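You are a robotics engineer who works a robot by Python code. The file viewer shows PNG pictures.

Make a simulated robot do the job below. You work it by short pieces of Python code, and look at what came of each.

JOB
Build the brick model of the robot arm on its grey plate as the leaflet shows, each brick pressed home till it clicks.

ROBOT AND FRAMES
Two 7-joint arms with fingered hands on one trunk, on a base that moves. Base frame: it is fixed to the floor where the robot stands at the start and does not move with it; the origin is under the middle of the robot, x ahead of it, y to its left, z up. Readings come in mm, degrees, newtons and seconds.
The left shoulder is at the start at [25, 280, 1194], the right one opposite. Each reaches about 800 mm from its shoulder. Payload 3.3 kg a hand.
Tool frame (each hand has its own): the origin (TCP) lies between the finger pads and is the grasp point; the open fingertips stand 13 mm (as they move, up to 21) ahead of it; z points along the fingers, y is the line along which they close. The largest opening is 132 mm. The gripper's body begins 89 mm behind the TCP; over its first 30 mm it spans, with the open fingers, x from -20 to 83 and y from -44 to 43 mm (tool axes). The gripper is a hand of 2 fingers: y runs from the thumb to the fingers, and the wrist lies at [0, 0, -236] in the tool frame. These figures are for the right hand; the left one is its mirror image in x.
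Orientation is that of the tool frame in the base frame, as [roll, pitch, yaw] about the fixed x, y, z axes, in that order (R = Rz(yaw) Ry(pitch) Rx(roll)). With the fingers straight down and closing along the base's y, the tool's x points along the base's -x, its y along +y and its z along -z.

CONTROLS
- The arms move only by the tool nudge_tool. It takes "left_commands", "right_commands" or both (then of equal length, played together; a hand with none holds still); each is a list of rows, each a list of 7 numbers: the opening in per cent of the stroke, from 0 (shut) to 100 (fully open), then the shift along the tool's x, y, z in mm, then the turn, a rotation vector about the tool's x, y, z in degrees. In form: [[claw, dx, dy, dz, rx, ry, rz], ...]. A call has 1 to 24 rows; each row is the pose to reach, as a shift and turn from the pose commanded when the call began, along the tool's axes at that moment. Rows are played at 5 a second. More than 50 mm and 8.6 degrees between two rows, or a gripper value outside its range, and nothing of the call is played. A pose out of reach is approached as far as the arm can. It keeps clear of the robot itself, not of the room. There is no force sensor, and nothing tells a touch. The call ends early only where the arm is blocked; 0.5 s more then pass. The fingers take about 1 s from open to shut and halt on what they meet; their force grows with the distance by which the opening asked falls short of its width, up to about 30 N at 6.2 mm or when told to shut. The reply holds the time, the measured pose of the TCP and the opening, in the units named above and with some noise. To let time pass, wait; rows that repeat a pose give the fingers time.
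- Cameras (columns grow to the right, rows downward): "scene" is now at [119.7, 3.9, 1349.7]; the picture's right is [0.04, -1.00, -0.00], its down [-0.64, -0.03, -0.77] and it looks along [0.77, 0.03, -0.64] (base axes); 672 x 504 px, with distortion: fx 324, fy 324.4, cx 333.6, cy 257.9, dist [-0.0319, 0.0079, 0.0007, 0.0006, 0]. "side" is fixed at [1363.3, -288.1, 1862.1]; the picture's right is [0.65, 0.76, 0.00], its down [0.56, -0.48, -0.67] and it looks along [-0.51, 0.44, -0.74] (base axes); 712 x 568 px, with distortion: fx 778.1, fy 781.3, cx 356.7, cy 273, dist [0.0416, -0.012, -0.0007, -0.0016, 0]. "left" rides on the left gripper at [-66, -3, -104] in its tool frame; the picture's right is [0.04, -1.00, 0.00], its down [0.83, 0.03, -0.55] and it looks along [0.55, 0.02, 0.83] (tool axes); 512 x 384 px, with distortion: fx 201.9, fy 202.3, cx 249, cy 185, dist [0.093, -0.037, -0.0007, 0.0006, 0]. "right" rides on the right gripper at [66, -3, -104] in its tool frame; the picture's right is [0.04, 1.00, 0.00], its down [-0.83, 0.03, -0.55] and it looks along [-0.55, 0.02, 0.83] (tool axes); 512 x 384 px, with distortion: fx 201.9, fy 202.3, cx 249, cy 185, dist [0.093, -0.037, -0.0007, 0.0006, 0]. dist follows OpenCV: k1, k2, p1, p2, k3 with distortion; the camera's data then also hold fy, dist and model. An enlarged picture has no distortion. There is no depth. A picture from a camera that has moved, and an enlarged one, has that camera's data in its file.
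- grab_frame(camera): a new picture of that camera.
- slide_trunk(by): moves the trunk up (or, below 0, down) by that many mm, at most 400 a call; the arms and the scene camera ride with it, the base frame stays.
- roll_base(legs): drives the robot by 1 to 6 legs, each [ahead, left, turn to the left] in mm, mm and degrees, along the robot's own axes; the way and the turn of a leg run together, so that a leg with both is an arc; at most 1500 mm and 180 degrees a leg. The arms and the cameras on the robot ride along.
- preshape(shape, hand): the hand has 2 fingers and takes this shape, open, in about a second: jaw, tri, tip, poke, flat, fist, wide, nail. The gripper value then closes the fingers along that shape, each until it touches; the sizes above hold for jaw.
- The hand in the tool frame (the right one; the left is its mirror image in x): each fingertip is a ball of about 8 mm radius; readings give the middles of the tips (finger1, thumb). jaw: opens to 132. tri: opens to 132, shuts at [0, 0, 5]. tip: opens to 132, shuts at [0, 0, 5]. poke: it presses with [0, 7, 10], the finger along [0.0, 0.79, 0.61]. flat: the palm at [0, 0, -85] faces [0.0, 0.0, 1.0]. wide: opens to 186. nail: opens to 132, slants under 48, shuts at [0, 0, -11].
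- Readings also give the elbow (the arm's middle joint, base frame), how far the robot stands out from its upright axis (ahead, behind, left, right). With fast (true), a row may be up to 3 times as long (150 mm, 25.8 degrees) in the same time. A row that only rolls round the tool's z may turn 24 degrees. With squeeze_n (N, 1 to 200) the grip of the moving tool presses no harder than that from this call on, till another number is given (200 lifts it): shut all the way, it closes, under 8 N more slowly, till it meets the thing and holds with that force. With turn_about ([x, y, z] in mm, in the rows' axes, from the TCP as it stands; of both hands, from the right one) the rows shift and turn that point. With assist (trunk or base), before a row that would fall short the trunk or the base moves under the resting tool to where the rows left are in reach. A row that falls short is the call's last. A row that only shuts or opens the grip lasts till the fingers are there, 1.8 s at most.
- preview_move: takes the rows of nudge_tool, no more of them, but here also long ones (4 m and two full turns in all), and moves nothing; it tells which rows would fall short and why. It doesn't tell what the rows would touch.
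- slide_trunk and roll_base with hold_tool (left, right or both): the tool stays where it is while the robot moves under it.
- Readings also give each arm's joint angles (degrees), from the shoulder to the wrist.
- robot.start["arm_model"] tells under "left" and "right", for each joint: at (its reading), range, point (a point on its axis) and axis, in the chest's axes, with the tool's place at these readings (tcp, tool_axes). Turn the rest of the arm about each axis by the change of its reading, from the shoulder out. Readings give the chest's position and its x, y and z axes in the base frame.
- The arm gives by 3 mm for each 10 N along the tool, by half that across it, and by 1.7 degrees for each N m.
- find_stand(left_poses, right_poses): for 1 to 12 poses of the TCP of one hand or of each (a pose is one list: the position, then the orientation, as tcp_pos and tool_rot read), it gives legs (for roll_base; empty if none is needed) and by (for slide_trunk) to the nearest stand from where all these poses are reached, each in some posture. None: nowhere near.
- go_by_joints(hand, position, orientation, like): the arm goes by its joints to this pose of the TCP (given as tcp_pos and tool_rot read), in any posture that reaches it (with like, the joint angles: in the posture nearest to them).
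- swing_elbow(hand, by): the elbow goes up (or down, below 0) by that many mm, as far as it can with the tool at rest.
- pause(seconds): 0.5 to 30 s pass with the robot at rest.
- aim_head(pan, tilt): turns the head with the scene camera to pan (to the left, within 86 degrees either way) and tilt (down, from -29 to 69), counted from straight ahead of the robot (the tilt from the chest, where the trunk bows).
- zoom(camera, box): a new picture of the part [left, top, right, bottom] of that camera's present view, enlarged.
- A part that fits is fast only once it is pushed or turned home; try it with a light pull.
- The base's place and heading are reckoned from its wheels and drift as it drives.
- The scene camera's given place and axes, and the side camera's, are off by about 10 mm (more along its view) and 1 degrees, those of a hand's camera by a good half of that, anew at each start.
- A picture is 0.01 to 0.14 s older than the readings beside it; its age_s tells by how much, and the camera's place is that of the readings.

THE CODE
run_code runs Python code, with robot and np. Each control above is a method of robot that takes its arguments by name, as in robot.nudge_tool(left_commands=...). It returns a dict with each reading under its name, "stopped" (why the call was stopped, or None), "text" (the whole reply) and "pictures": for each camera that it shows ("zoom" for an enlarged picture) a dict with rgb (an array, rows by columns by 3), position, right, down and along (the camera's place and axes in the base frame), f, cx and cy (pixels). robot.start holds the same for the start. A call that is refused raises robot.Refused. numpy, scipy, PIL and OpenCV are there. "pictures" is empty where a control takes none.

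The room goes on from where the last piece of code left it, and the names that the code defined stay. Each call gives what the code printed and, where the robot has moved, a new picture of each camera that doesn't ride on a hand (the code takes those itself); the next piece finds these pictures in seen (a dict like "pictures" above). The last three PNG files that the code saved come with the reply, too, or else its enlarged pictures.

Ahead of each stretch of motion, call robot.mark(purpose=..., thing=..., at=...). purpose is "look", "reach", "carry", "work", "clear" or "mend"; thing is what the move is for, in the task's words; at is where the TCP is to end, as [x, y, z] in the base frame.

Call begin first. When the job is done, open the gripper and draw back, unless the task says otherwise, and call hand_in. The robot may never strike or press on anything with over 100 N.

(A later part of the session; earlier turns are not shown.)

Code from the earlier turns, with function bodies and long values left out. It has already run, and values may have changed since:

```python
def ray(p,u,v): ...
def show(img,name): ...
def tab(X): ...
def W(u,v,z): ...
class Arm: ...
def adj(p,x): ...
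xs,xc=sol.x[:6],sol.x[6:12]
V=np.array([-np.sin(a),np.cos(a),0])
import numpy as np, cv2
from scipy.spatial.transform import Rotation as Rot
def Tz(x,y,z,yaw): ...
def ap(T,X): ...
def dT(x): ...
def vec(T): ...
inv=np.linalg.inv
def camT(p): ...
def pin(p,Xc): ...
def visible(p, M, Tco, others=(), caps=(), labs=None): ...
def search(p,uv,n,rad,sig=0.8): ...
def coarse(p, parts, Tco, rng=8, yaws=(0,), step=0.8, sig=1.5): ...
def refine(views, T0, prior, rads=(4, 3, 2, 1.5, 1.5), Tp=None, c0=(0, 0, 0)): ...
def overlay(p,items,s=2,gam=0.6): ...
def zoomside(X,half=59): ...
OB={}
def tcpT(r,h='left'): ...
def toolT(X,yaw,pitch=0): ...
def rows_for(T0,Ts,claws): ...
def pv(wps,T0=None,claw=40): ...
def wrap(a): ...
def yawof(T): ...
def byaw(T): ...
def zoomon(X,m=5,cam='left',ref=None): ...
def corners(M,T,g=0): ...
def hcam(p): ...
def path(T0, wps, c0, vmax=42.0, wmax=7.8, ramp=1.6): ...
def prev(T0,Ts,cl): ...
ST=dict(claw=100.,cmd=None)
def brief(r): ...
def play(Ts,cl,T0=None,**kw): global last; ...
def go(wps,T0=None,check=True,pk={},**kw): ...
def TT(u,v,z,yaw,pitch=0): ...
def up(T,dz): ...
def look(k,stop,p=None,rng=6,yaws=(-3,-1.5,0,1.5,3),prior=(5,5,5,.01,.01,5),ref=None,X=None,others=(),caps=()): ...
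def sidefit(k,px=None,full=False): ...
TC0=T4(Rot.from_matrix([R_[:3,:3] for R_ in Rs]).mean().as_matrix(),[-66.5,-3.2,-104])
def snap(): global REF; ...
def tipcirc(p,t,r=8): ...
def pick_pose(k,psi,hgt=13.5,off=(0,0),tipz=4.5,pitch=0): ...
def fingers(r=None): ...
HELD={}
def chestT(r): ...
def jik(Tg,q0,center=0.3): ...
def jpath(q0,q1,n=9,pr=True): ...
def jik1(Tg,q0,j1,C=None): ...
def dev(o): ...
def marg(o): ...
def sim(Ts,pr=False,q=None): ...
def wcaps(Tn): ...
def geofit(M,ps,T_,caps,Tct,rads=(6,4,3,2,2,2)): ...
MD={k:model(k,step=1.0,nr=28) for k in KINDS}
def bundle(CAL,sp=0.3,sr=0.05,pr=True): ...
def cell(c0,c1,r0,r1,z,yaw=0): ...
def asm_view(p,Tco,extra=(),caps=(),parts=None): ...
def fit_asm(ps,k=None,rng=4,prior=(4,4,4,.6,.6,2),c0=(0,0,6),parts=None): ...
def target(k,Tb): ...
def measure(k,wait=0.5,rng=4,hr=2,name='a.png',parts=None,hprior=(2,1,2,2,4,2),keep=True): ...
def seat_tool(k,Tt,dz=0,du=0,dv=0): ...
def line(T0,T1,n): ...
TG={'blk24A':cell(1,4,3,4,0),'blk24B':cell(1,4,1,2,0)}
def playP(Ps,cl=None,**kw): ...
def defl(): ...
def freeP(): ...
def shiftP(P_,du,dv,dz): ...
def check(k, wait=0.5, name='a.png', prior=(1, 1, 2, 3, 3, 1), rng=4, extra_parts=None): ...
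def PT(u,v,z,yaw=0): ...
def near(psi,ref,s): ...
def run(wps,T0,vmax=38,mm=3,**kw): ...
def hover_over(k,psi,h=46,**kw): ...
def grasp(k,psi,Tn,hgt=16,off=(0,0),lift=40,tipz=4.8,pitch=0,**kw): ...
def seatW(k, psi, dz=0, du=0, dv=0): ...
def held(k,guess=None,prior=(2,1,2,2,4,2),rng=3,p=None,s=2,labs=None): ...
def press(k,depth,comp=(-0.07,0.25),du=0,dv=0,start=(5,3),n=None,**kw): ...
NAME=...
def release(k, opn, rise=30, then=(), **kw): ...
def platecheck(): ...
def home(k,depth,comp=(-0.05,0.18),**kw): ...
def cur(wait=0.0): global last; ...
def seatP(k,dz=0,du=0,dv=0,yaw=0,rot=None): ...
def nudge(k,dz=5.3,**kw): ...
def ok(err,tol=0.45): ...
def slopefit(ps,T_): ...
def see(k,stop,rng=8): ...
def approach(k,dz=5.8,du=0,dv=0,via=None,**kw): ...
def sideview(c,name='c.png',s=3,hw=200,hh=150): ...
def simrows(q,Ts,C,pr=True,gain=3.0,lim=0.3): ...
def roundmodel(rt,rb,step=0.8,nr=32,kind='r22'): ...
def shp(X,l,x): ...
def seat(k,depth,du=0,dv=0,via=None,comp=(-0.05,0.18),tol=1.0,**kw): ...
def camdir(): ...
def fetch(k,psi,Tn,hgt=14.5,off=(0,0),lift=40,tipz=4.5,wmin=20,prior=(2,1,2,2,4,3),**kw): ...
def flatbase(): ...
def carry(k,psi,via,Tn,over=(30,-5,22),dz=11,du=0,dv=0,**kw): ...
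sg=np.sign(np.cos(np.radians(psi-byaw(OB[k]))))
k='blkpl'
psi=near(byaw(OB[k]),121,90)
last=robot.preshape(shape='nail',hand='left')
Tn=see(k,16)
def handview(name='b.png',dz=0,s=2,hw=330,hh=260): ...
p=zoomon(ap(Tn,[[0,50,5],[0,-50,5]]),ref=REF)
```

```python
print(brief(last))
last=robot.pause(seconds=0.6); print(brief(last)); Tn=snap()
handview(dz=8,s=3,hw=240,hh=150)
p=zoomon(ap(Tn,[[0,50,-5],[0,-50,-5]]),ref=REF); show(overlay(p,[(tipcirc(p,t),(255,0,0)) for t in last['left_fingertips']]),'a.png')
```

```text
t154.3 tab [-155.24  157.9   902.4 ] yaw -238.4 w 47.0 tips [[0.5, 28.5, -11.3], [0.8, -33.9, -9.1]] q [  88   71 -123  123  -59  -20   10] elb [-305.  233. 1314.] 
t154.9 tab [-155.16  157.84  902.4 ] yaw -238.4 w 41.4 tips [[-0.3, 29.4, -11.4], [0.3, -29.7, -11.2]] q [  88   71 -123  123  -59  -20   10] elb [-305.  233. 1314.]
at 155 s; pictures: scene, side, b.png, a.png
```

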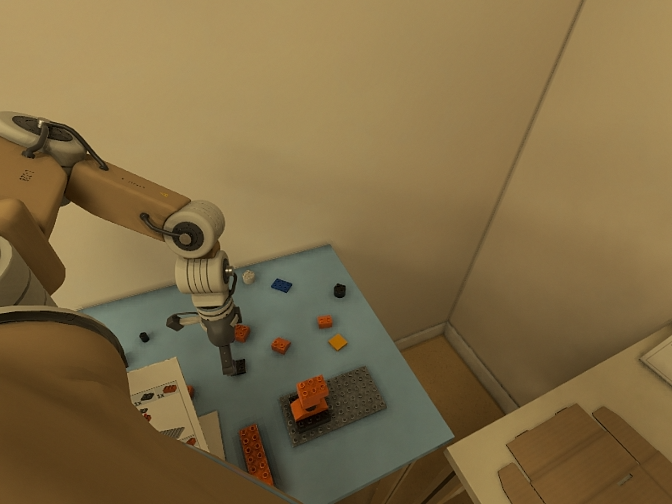

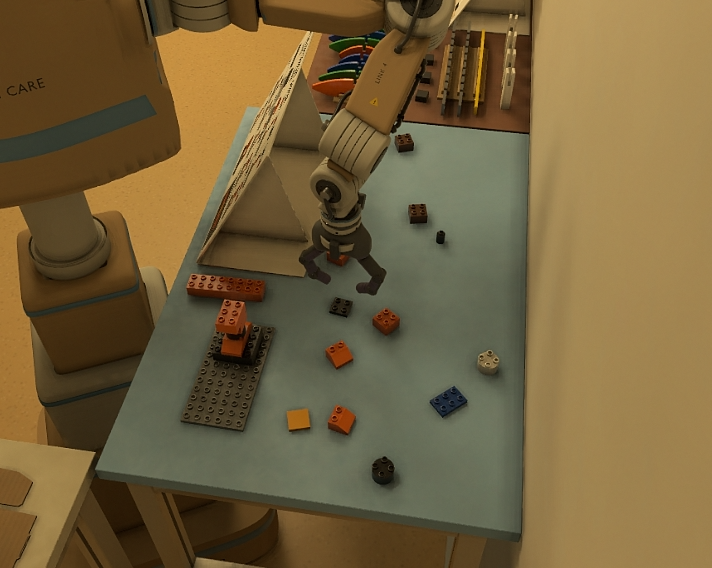

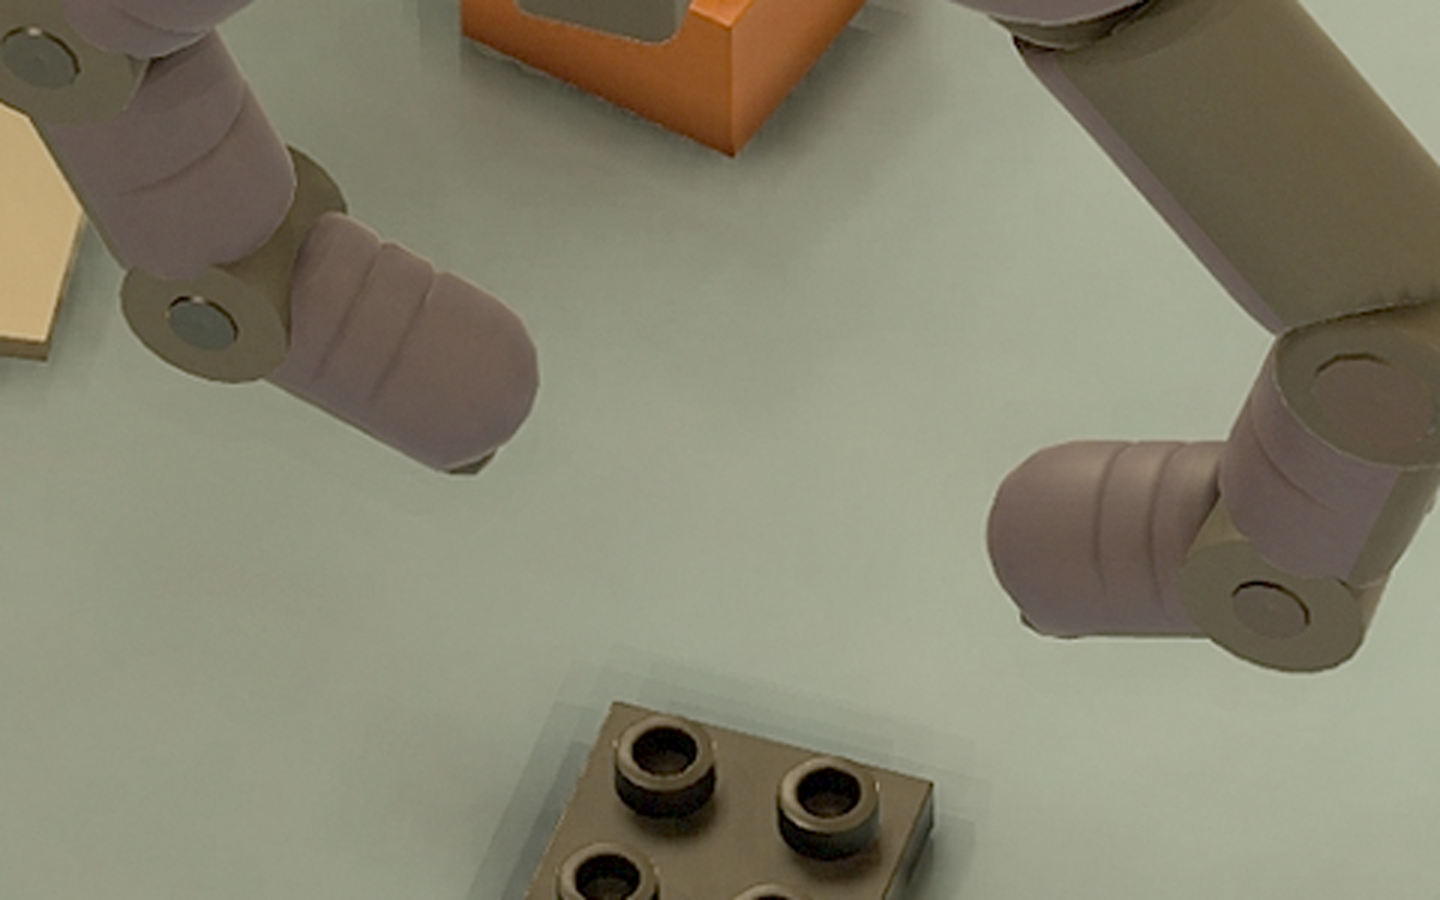

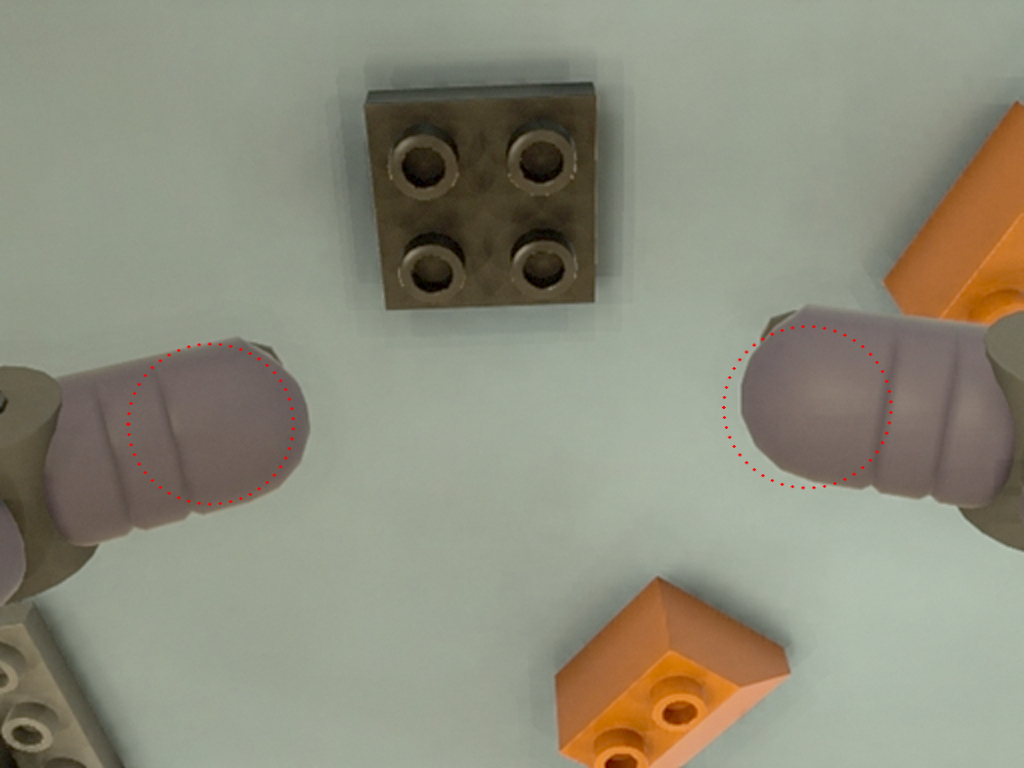

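```python
OB[k],im=look(k,17,ref=REF,rng=3,caps=wcaps(Tn)); OB['or22C'],im2=look('or22C',17,ref=REF,rng=5,caps=[(ap(Tn,[0,-29,-11]),ap(Tn,[0,-52,-18]),11),(ap(Tn,[0,-52,-18]),ap(Tn,[0,-70,-50]),13)])
Xs=Tn[:3,3]-np.array([4,0,0])-3.5*V+[0,0,8]; p=zoomside(Xs); u0,v0=pin(p,ap(inv(camT(p)@dT(xs)),[Xs]))[0].astype(int)
M=MD['p22']; Tcw=inv(camT(p)@dT(xs)); T_=OB[k].copy(); T_[:3,3]-=np.array([4,0,0])+3.5*V; Tco=Tcw@T_; i=visible(p,M,Tco)
Tco,b=coarse(p,[(M['pts'][i],M['tan'][i])],Tco,rng=6,step=0.6); T1,inf=refine([(p,Tcw,M['pts'][i],M['tan'][i])],inv(Tcw)@Tco,[5,5,.01,.01,.01,3]); d_=OB[k][:3,3]-T1[:3,3]; print(d_,inf['inl'])
q=adj(p,xs)
def onx(uu,vv,xp):
    o,d=ray(q,u0-240+uu/3,v0-150+vv/3); o=ap(inv(Tn),o+d_); d=Tn[:3,:3].T@d; return o+d*(xp-o[0])/d[0]
print('thumb hub',onx(1270,605,10),'rim',onx(1362,630,10),'knuckle',onx(1360,400,12),'finger hub',onx(202,322,10),'rim',onx(124,300,10),'nail',onx(492,460,2),onx(1022,622,2))
Tg=toolT(OB[k][:3,3]+[0,0,-2.3],psi); print('or22C corners in tool',ap(inv(Tg)@OB['or22C'],[[x*15.8,y*15.8,19.2] for x in(-1,1) for y in(-1,1)]))
show(np.hstack([im,im2]),'a.png')
```

```text
blkpl at [-151.58  154.95  850.08] yaw 31.55 moved [-0.16  0.38  0.69] med 0.20 inl 0.72
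or22C at [-127.86  234.43  849.39] yaw 3.53 moved [-0.12 -0.34 -0.61] med 0.22 inl 0.81
[ 3.82  2.66 -0.  ] 0.6425
thumb hub [ 10.   -52.59 -19.6 ] rim [ 10.   -60.98 -19.23] knuckle [ 12.   -61.14 -51.91] finger hub [ 10.    46.45 -23.01] rim [ 10.    53.79 -23.45] nail [ 2.   22.83 -3.79] [  2.   -27.03   0.84]
or22C corners in tool [[  17.36  -60.89  -20.81]
 [ -10.57  -75.66  -20.81]
 [  32.14  -88.82  -20.81]
 [   4.21 -103.6   -20.81]]
at 155 s; pictures: a.png
```

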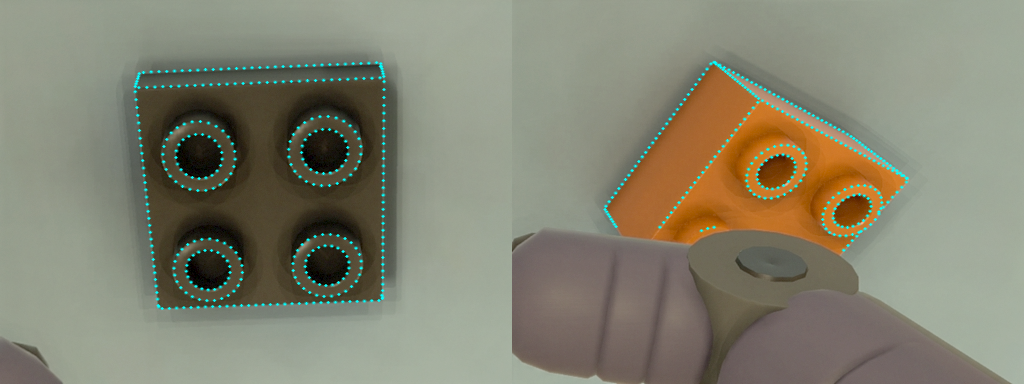

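```python
def fingers(r=None):
    r=last if r is None else r; out=[]; nail=r['left_shape']=='nail' and r['left_grip_width']<50
    for t in r['left_fingertips']:
        t=np.array(t); s=np.sign(t[1]); a=t+([0,s*22,-9] if nail else [0,s*17,-18]); b=a+([0,s*10,-31] if nail else [0,s*14,-32])
        out+=[(t,a,9.3),(a,b,12)]
    return out
def nailgrasp(k,psi,Tn,zt=-3.0,sq=5,lift=24,dy=1.0,off=(0,0)):
    T=OB[k]; Tg=toolT(ap(T,[off[0],off[1],zt]),psi)@dT([0,dy,0,0,0,0]); c=ST['claw']
    Ts,cl=path(Tn,[(up(Tg,22),c),(up(Tg,6),c)],c,vmax=16); Ts+=[up(Tg,2),Tg,Tg]; cl+=[c,c,0]
    n=int(np.ceil(lift/8)); Ts+=[up(Tg,4)]+[up(Tg,4+(lift-4)*(i+1)/n) for i in range(n)]; cl+=[0]*(n+1)
    m=marg(sim(Ts)); s=prev(Tn,Ts,cl); print('grasp plan',m[0],s)
    if s or m[0].min()<2: raise RuntimeError('plan not clean')
    r=play(Ts,cl,Tn,squeeze_n=sq); HELD[k]=inv(up(Tg,1.5))@OB[k]; return r
psi=near(byaw(OB[k]),121,90)
nailgrasp(k,psi,Tn)
Tn=cur(0.5); print(brief(last)); HELD[k],im=held(k,rng=4,s=2,prior=(2,2,3,5,6,4)); show(im,'a.png'); handview(dz=5,s=3,hw=240,hh=170)
```

```text
grasp plan [ 84.  77.  24.  22.  25.  92. 163.] None
12 rows; t158.9 tab [-150.76  151.3   871.3 ] yaw -238.7 w 4.2 tips [[-0.7, 5.0, -10.6], [0.0, -15.5, -10.6]] q [  78   68 -120  118  -54  -22    6] elb [-297.  236. 1296.]  err [ 1.38  2.48 -0.22 -0.1  -0.1   0.25]
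t159.4 tab [-150.83  151.36  871.2 ] yaw -238.7 w 0.0 tips [[0.3, 4.9, -9.8], [0.0, -9.7, -11.0]] q [  78   68 -120  118  -54  -22    6] elb [-297.  236. 1296.] 
held blkpl shift [ 0.1   3.01 -1.17  0.69 -2.08  0.85] sd [0.09 0.14 0.33 0.64 0.78 0.49] med 0.29 inl 0.34 top in tool [-3.01 -1.1  -6.73]
at 159 s; pictures: scene, side, a.png, b.png
```

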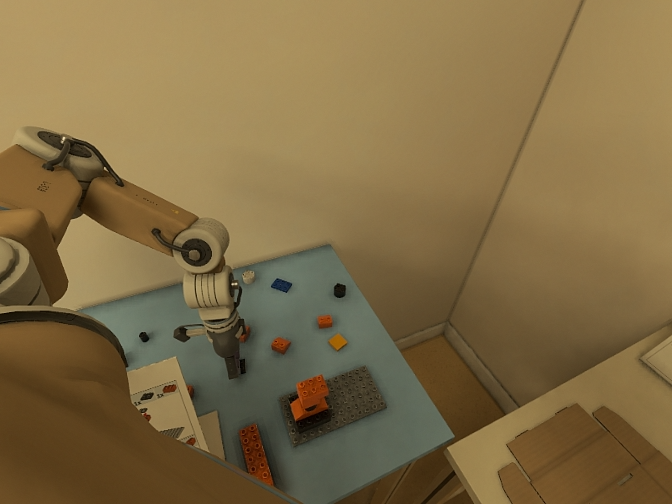

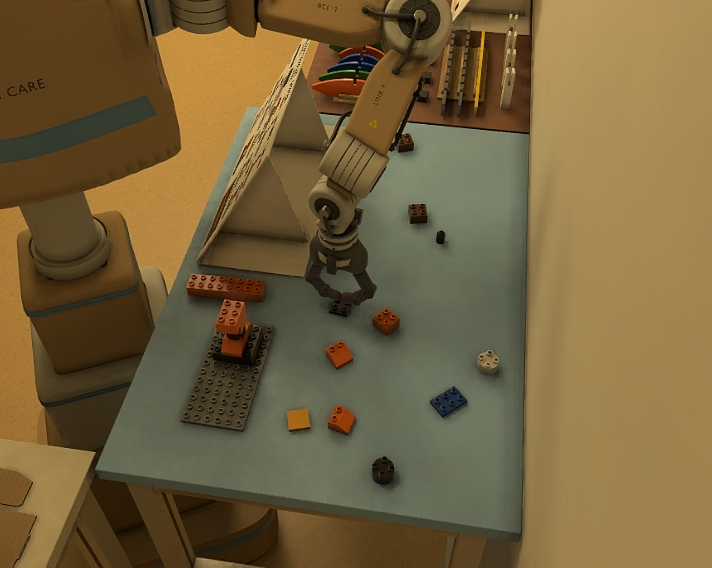

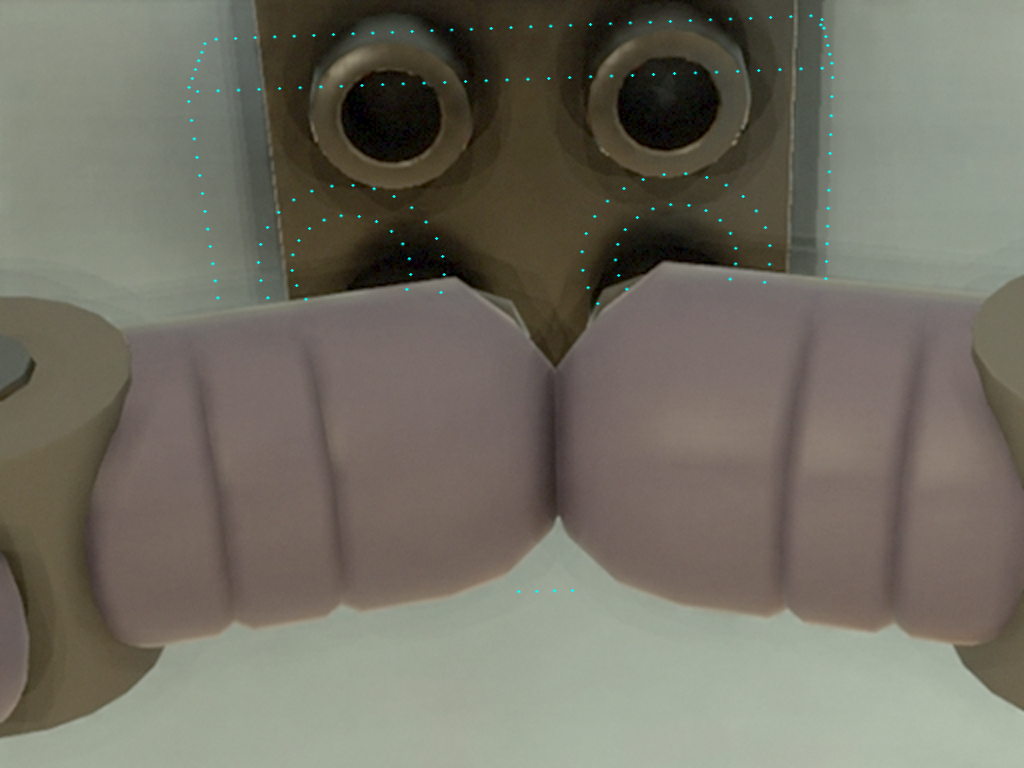

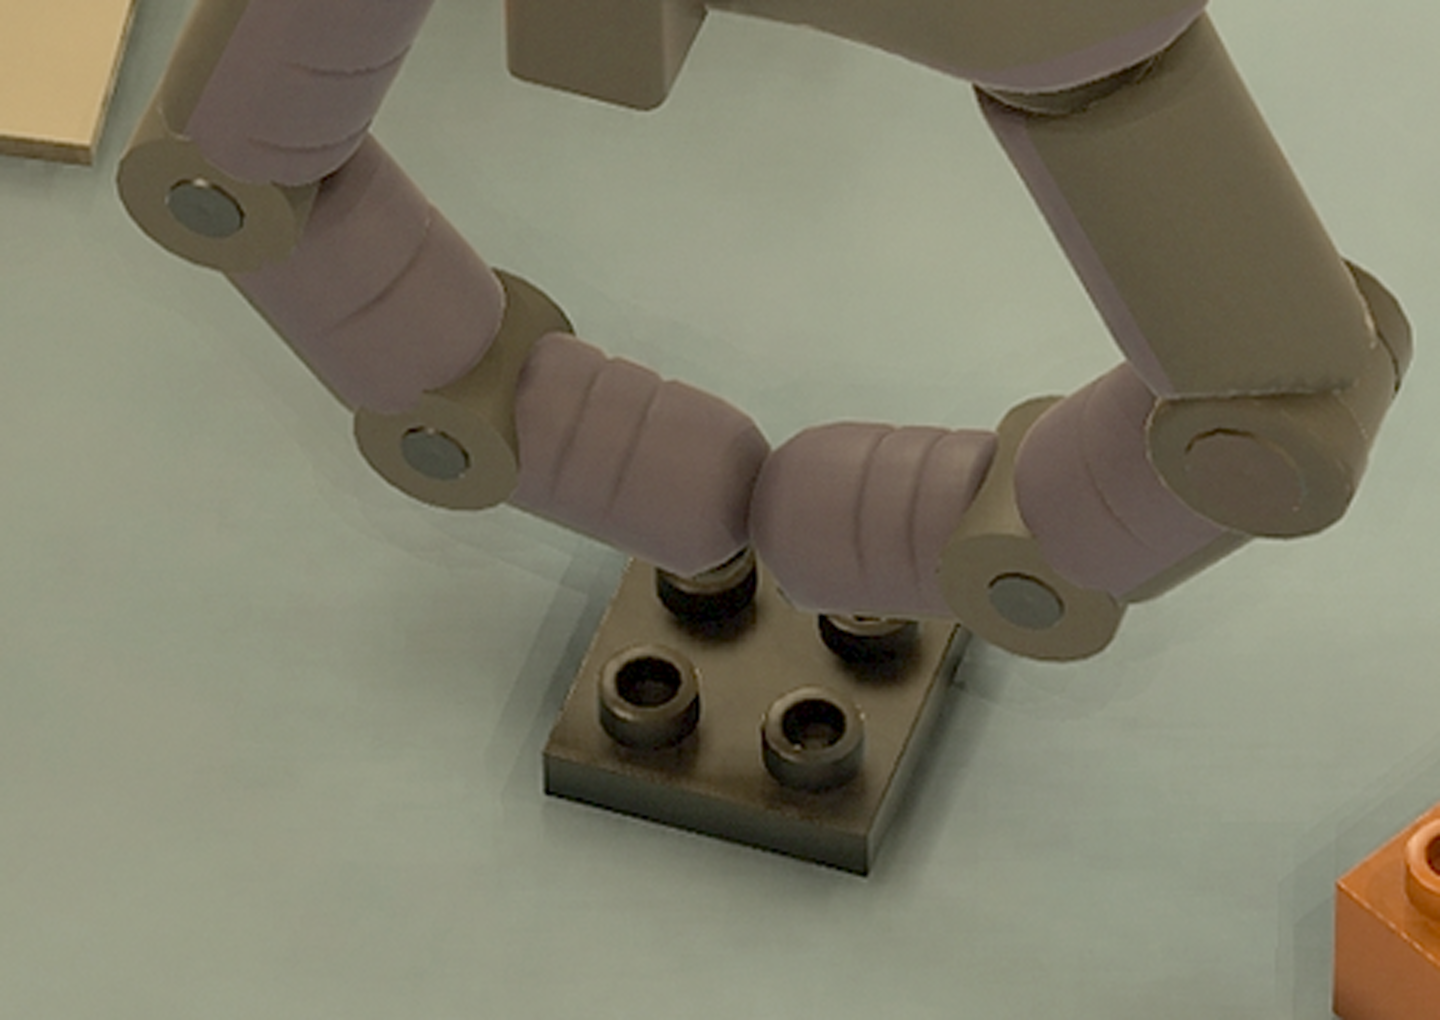

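```python
robot.mark(purpose="mend",thing=NAME['p22'],at=[float(x) for x in OB[k][:3,3]])
Tc=ST['cmd']; play([Tc],[32],Tc,squeeze_n=200)
Tn=cur(0.5); print(brief(last)); OB[k],im=look(k,18,ref=REF,rng=5,caps=wcaps(Tn)); print('TCP in plate',vec(inv(OB[k])@Tn)[:3])
psi=near(byaw(OB[k]),121,90); Tg=toolT(ap(OB[k],[0,0,-5.0]),psi)@dT([0,1,0,0,0,0])
play([up(Tg,16),up(Tg,8),up(Tg,3),Tg],[32]*4,Tn)
Tn=cur(0.5); print(brief(last)); HELD[k],im=held(k,inv(Tn)@OB[k],rng=4,s=2,prior=(3,3,4,2,2,4)); show(im,'a.png'); handview(dz=5,s=3,hw=240,hh=170)
print('TCP in plate',vec(inv(HELD[k]))[:3])
```

```text
1 rows; t160.7 tab [-150.83  151.36  871.2 ] yaw -238.7 w 41.2 tips [[1.0, 28.8, -10.6], [0.4, -29.7, -10.7]] q [  78   68 -120  118  -54  -22    6] elb [-297.  236. 1296.]  err [ 1.3   2.43 -0.12 -0.1  -0.1   0.25]
t161.2 tab [-150.83  151.36  871.2 ] yaw -238.7 w 41.1 tips [[1.0, 28.8, -10.6], [0.4, -29.7, -10.7]] q [  78   68 -120  118  -54  -22    6] elb [-297.  236. 1296.] 
blkpl at [-151.8   155.34  850.69] yaw 31.50 moved [0.16 0.42 0.62] med 0.25 inl 0.70
TCP in plate [-1.87 -1.31 20.84]
4 rows; t162.2 tab [-151.39  152.1   846.8 ] yaw -238.3 w 41.9 tips [[-0.2, 28.7, -12.0], [0.9, -29.0, -11.9]] q [  74   66 -120  114  -49  -23    4] elb [-291.  229. 1277.]  err [ 0.92  2.14 -1.11  0.2  -0.1  -0.2 ]
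t162.7 tab [-151.39  152.1   846.6 ] yaw -238.3 w 42.2 tips [[-0.2, 28.7, -12.0], [-1.1, -29.9, -12.1]] q [  74   66 -120  114  -49  -23    3] elb [-291.  229. 1277.] 
held blkpl shift [-0.68 -0.55 -0.51 -0.61  0.22 -0.01] sd [0.02 0.08 0.11 0.16 0.2  0.11] med 0.31 inl 0.79 top in tool [-0.03 -0.91 -9.8 ]
TCP in plate [-0.84  0.08 -3.41]
at 163 s; pictures: scene, side, a.png, b.png
```

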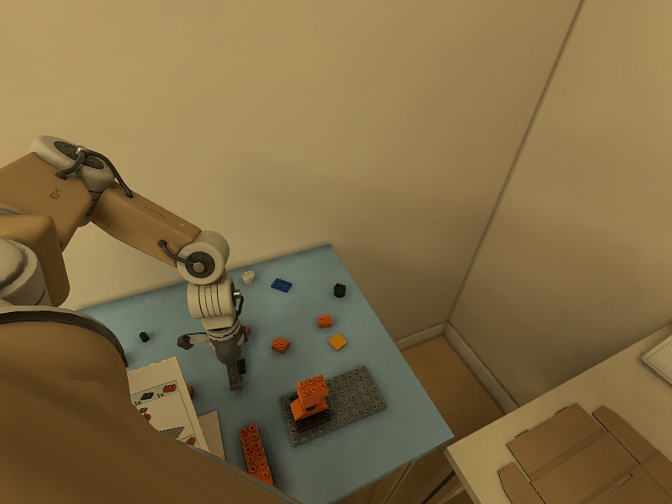

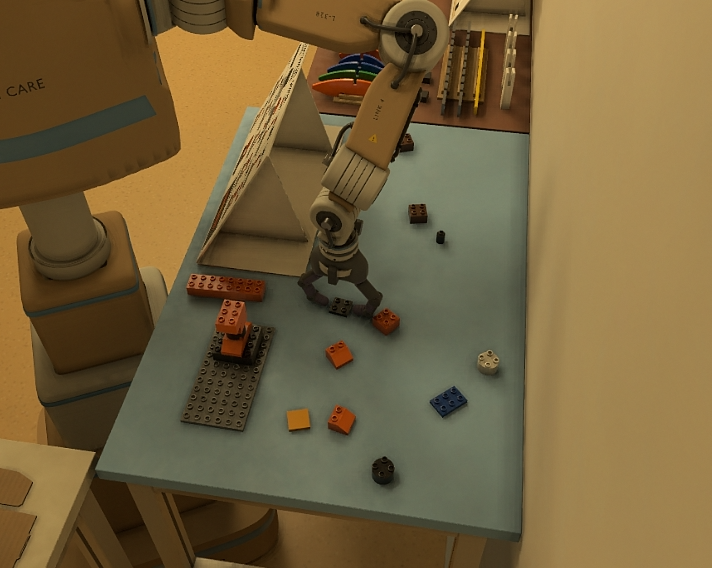

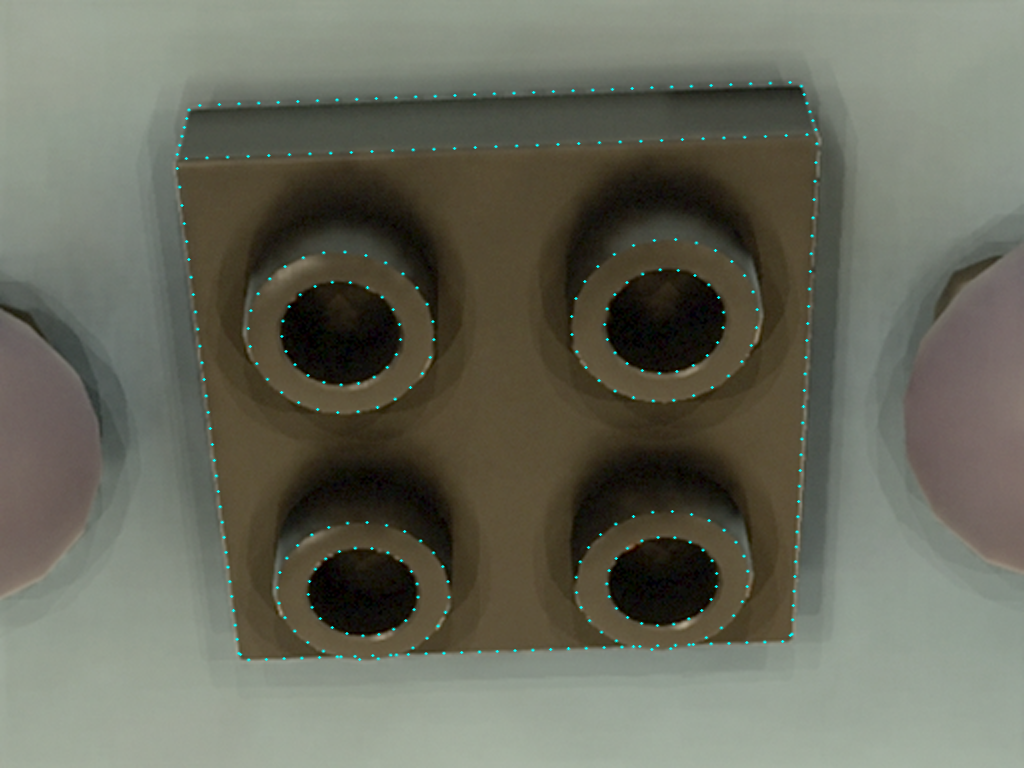

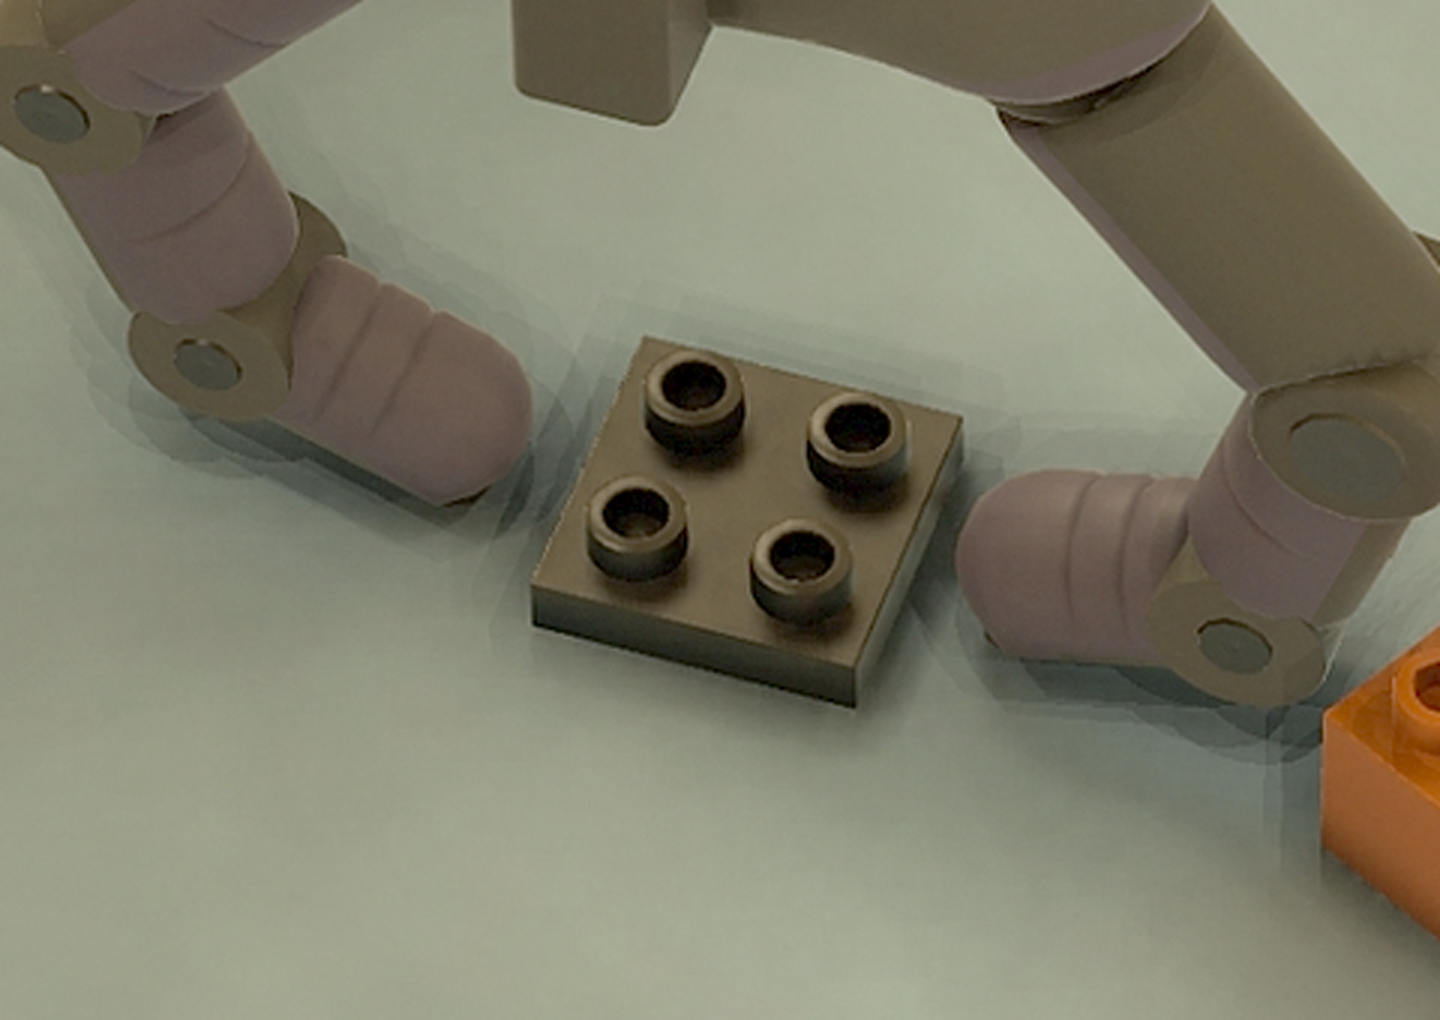

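```python
Tc=ST['cmd']; play([Tc],[0],Tc,squeeze_n=15)
Tn=cur(0.5); print(brief(last)); HELD[k],im=held(k,rng=4,s=2,prior=(3,3,4,4,4,4)); show(im,'a.png'); handview(dz=5,s=4,hw=170,hh=120)
print('plate in world',tab((Tn@HELD[k])[:3,3]),'TCP',tab(Tn[:3,3]))
```

```text
1 rows; t163.4 tab [-151.35  152.6   846.2 ] yaw -238.3 w 32.9 tips [[0.1, 22.5, -11.7], [-0.5, -24.8, -11.9]] q [  74   66 -120  114  -49  -23    3] elb [-291.  229. 1277.]  err [ 0.87  1.64 -0.51  0.1  -0.   -0.2 ]
t163.9 tab [-151.82  153.13  844.9 ] yaw -238.3 w 28.7 tips [[-0.3, 20.1, -13.1], [-0.1, -23.2, -13.6]] q [  74   66 -120  114  -49  -23    3] elb [-291.  229. 1277.] 
held blkpl shift [ 1.5   0.65  1.3   0.34 -0.24  0.11] sd [0.02 0.09 0.14 0.17 0.22 0.11] med 0.23 inl 0.76 top in tool [ -0.68  -2.42 -11.08]
plate in world [-151.61  157.15  850.78] TCP [-151.34  154.69  846.09]
at 164 s; pictures: scene, side, a.png, b.png
```

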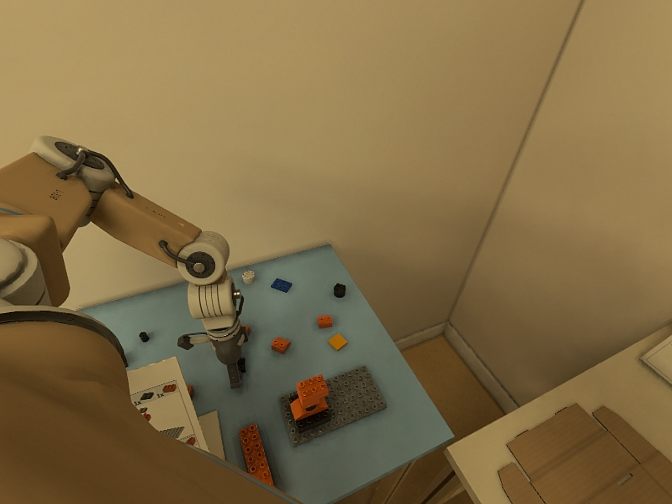

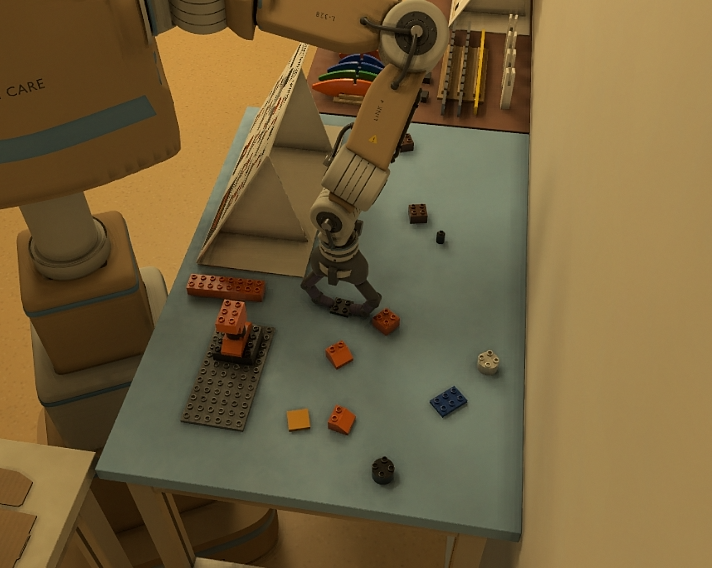

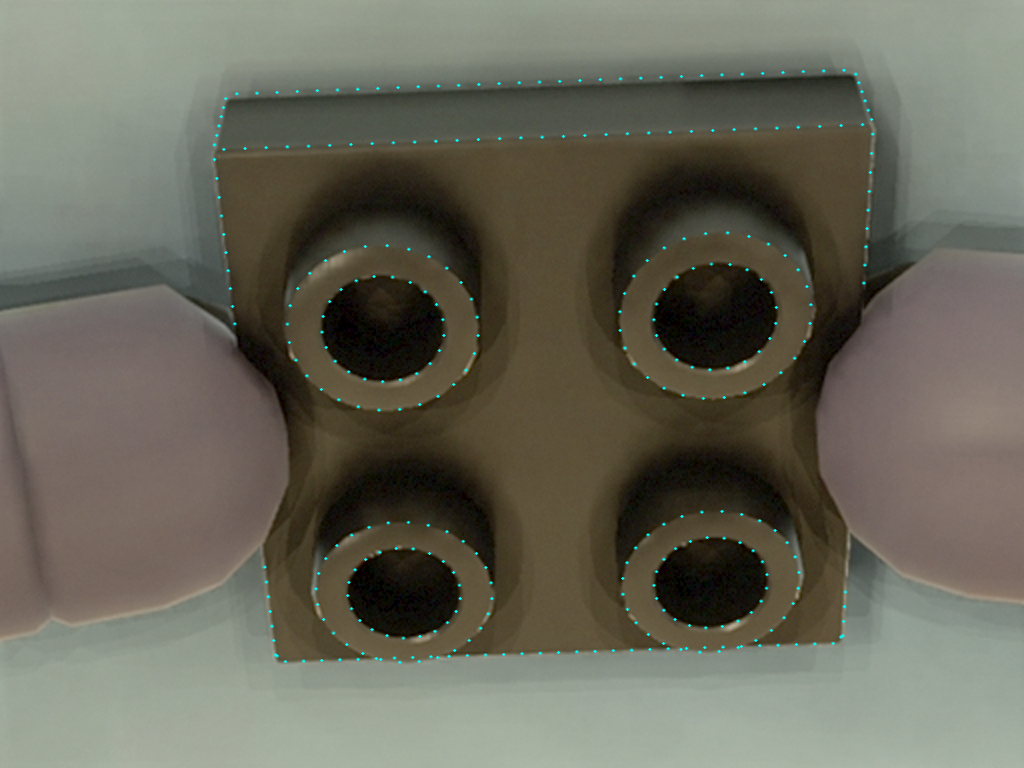

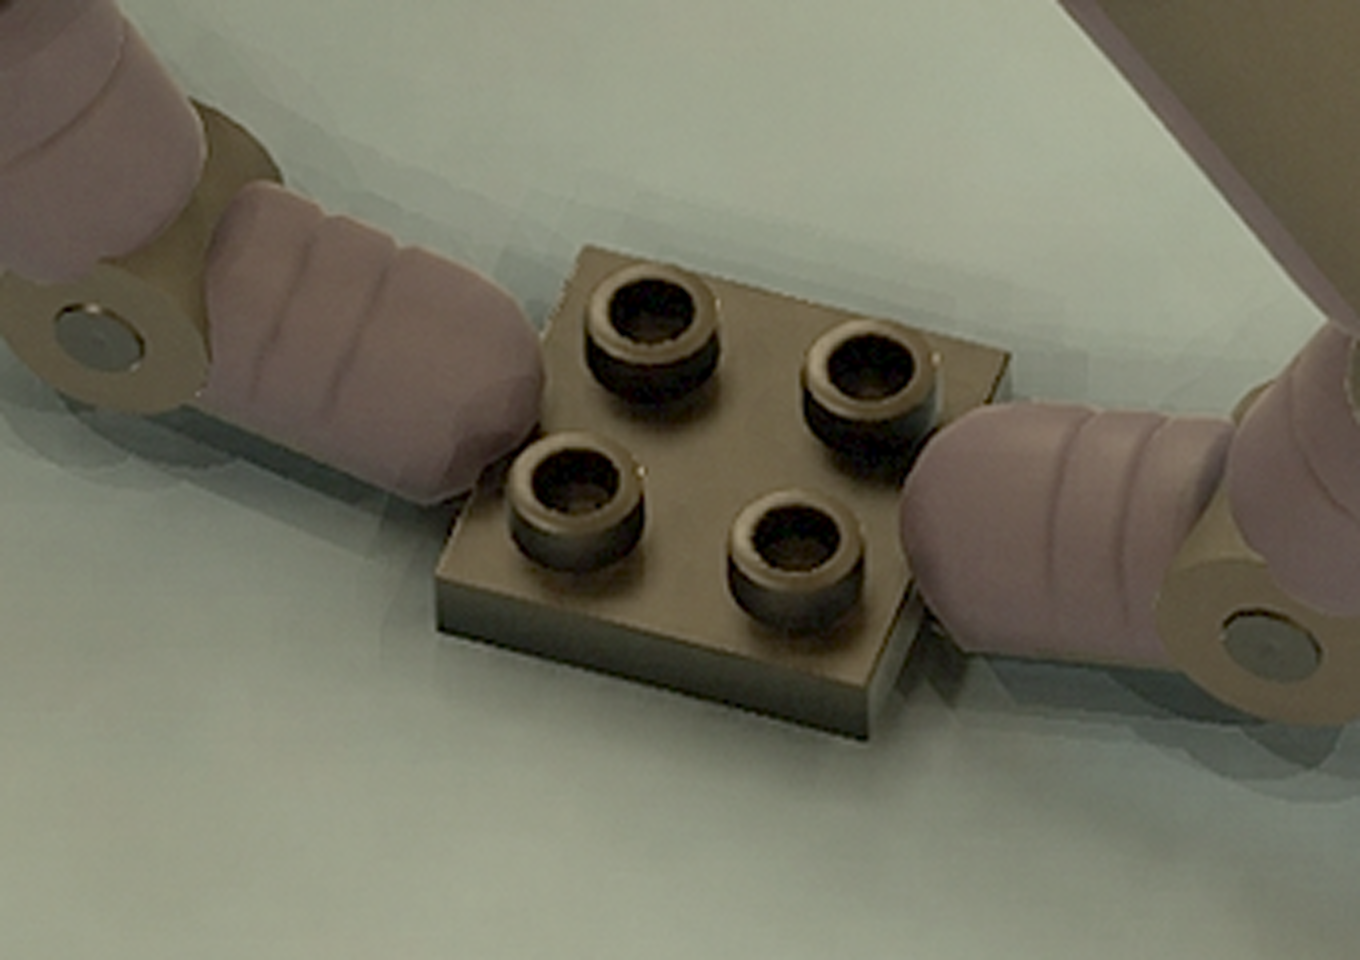

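```python
Tc=ST['cmd']; play([up(Tc,2),up(Tc,6),up(Tc,12)],[0]*3,Tc)
Tn=cur(0); HELD[k],im=held(k,rng=4,s=1,prior=(3,3,4,5,6,4))
Tn=cur(0.5); print(brief(last)); HELD[k],im2=held(k,rng=4,s=1,prior=(3,3,4,5,6,4)); show(np.hstack([im,im2]),'a.png'); handview(dz=5,s=4,hw=170,hh=120)
print('plate in world',tab((Tn@HELD[k])[:3,3]),'TCP',tab(Tn[:3,3]))
```

```text
3 rows; t164.9 tab [-153.5   153.78  856.4 ] yaw -238.3 w 24.5 tips [[-0.2, 19.3, -11.8], [0.0, -22.9, -11.2]] q [  76   68 -120  116  -52  -23    4] elb [-297.  235. 1286.]  err [-1.44  0.81  1.29  0.1  -0.   -0.2 ]
held blkpl shift [-0.08 -0.04 -3.45 -0.15  1.43 -0.01] sd [0.02 0.09 0.14 0.17 0.24 0.12] med 0.23 inl 0.77 top in tool [-0.63 -2.33 -7.63]
t165.4 tab [-153.44  153.86  856.3 ] yaw -238.3 w 24.5 tips [[-0.2, 19.3, -11.8], [0.0, -22.9, -11.2]] q [  76   68 -120  116  -52  -23    4] elb [-293.  231. 1286.] 
held blkpl shift [-0.13 -0.   -0.26 -0.14 -0.37 -0.03] sd [0.02 0.09 0.14 0.17 0.24 0.12] med 0.23 inl 0.79 top in tool [-0.63 -2.19 -7.37]
plate in world [-152.6   155.22  859.03] TCP [-152.36  153.11  858.05]
at 165 s; pictures: scene, side, a.png, b.png
```

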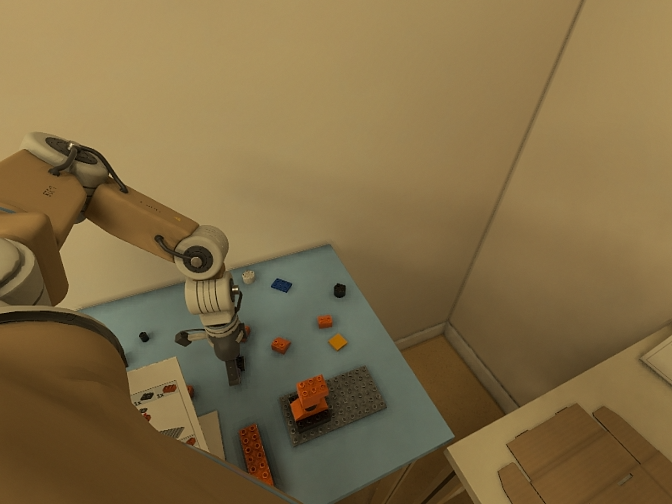

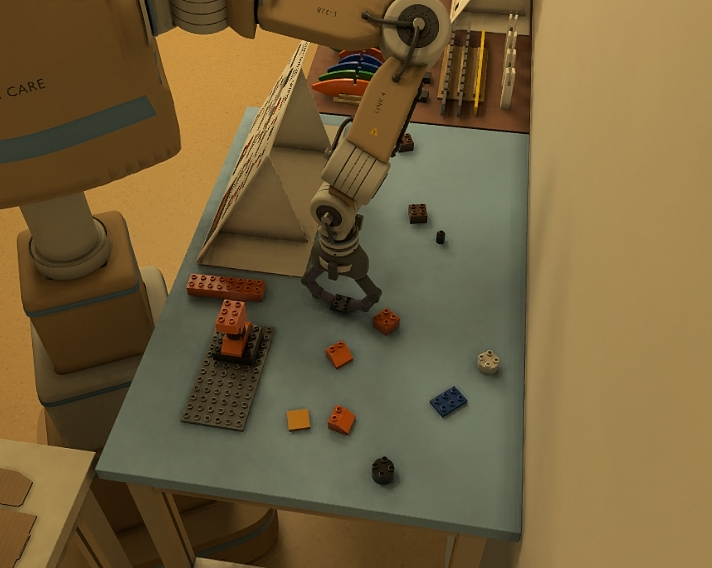

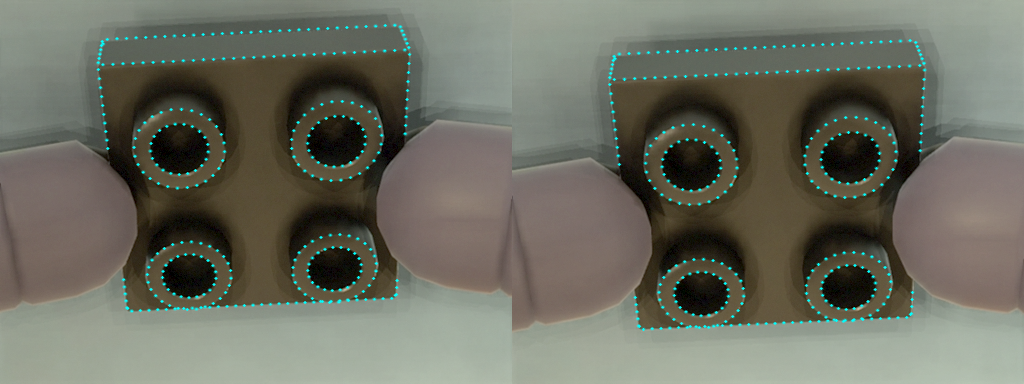

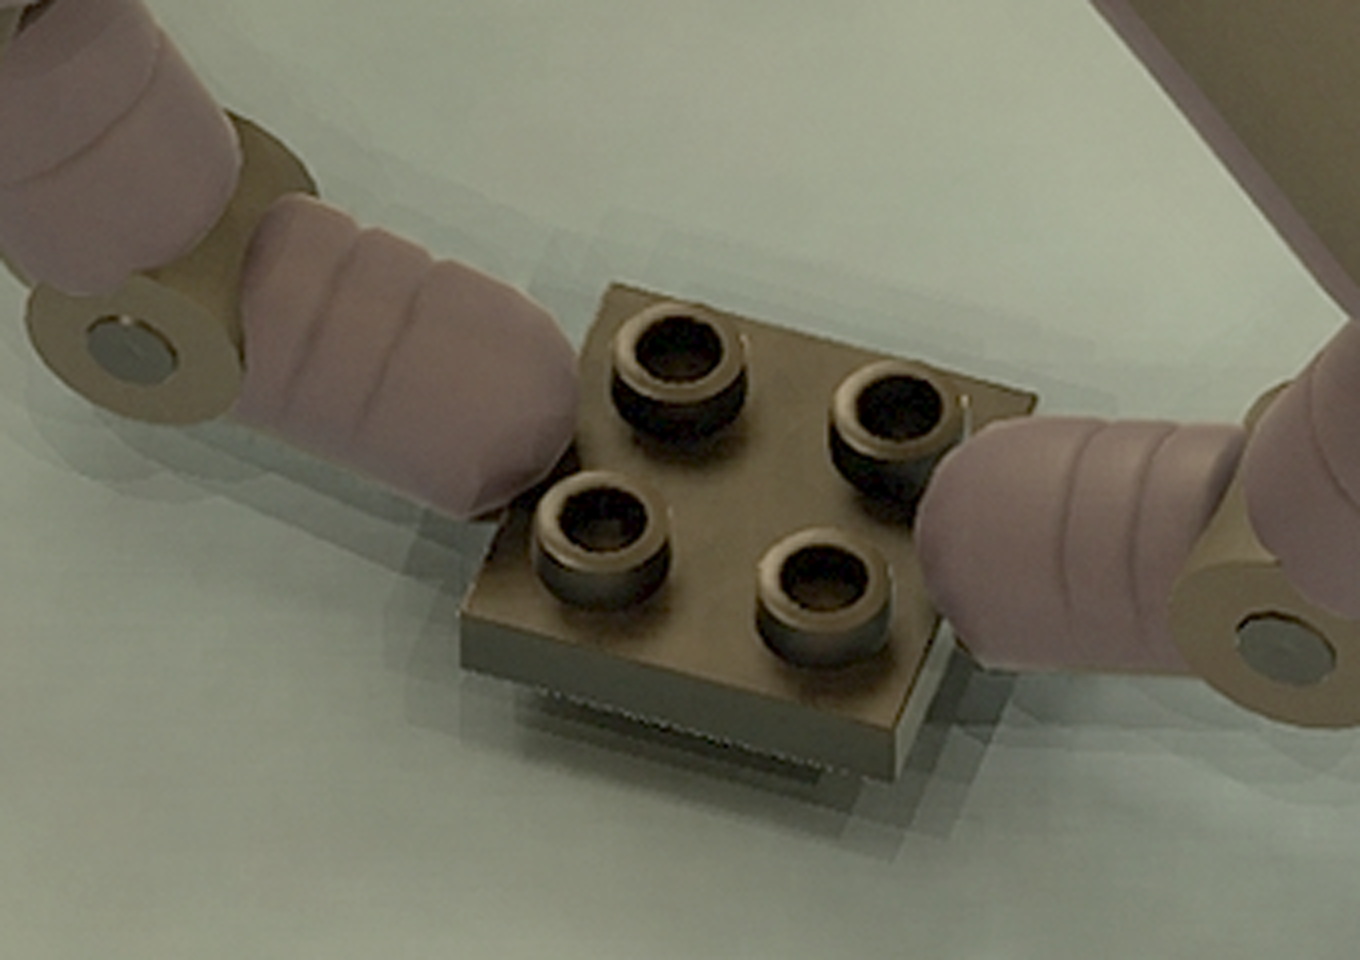

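```python
last=robot.pause(seconds=1.0); Tn=snap(); print(brief(last)); HELD[k],im2=held(k,rng=2,s=1,prior=(3,3,4,5,6,4)); show(im2,'a.png')
print(np.degrees(Rot.from_matrix((Tn@HELD[k])[:3,:3]).as_euler('xyz')))
```

```text
t166.4 tab [-153.44  153.86  856.2 ] yaw -238.3 w 24.5 tips [[-0.2, 19.3, -11.8], [0.0, -22.9, -11.2]] q [  76   68 -120  116  -52  -23    4] elb [-293.  231. 1286.] 
held blkpl shift [ 0.01 -0.    0.   -0.    0.03  0.01] sd [0.02 0.09 0.14 0.17 0.24 0.12] med 0.24 inl 0.80 top in tool [-0.63 -2.19 -7.38]
[-0.54  1.14 31.56]
at 166 s; pictures: scene, side, a.png
```

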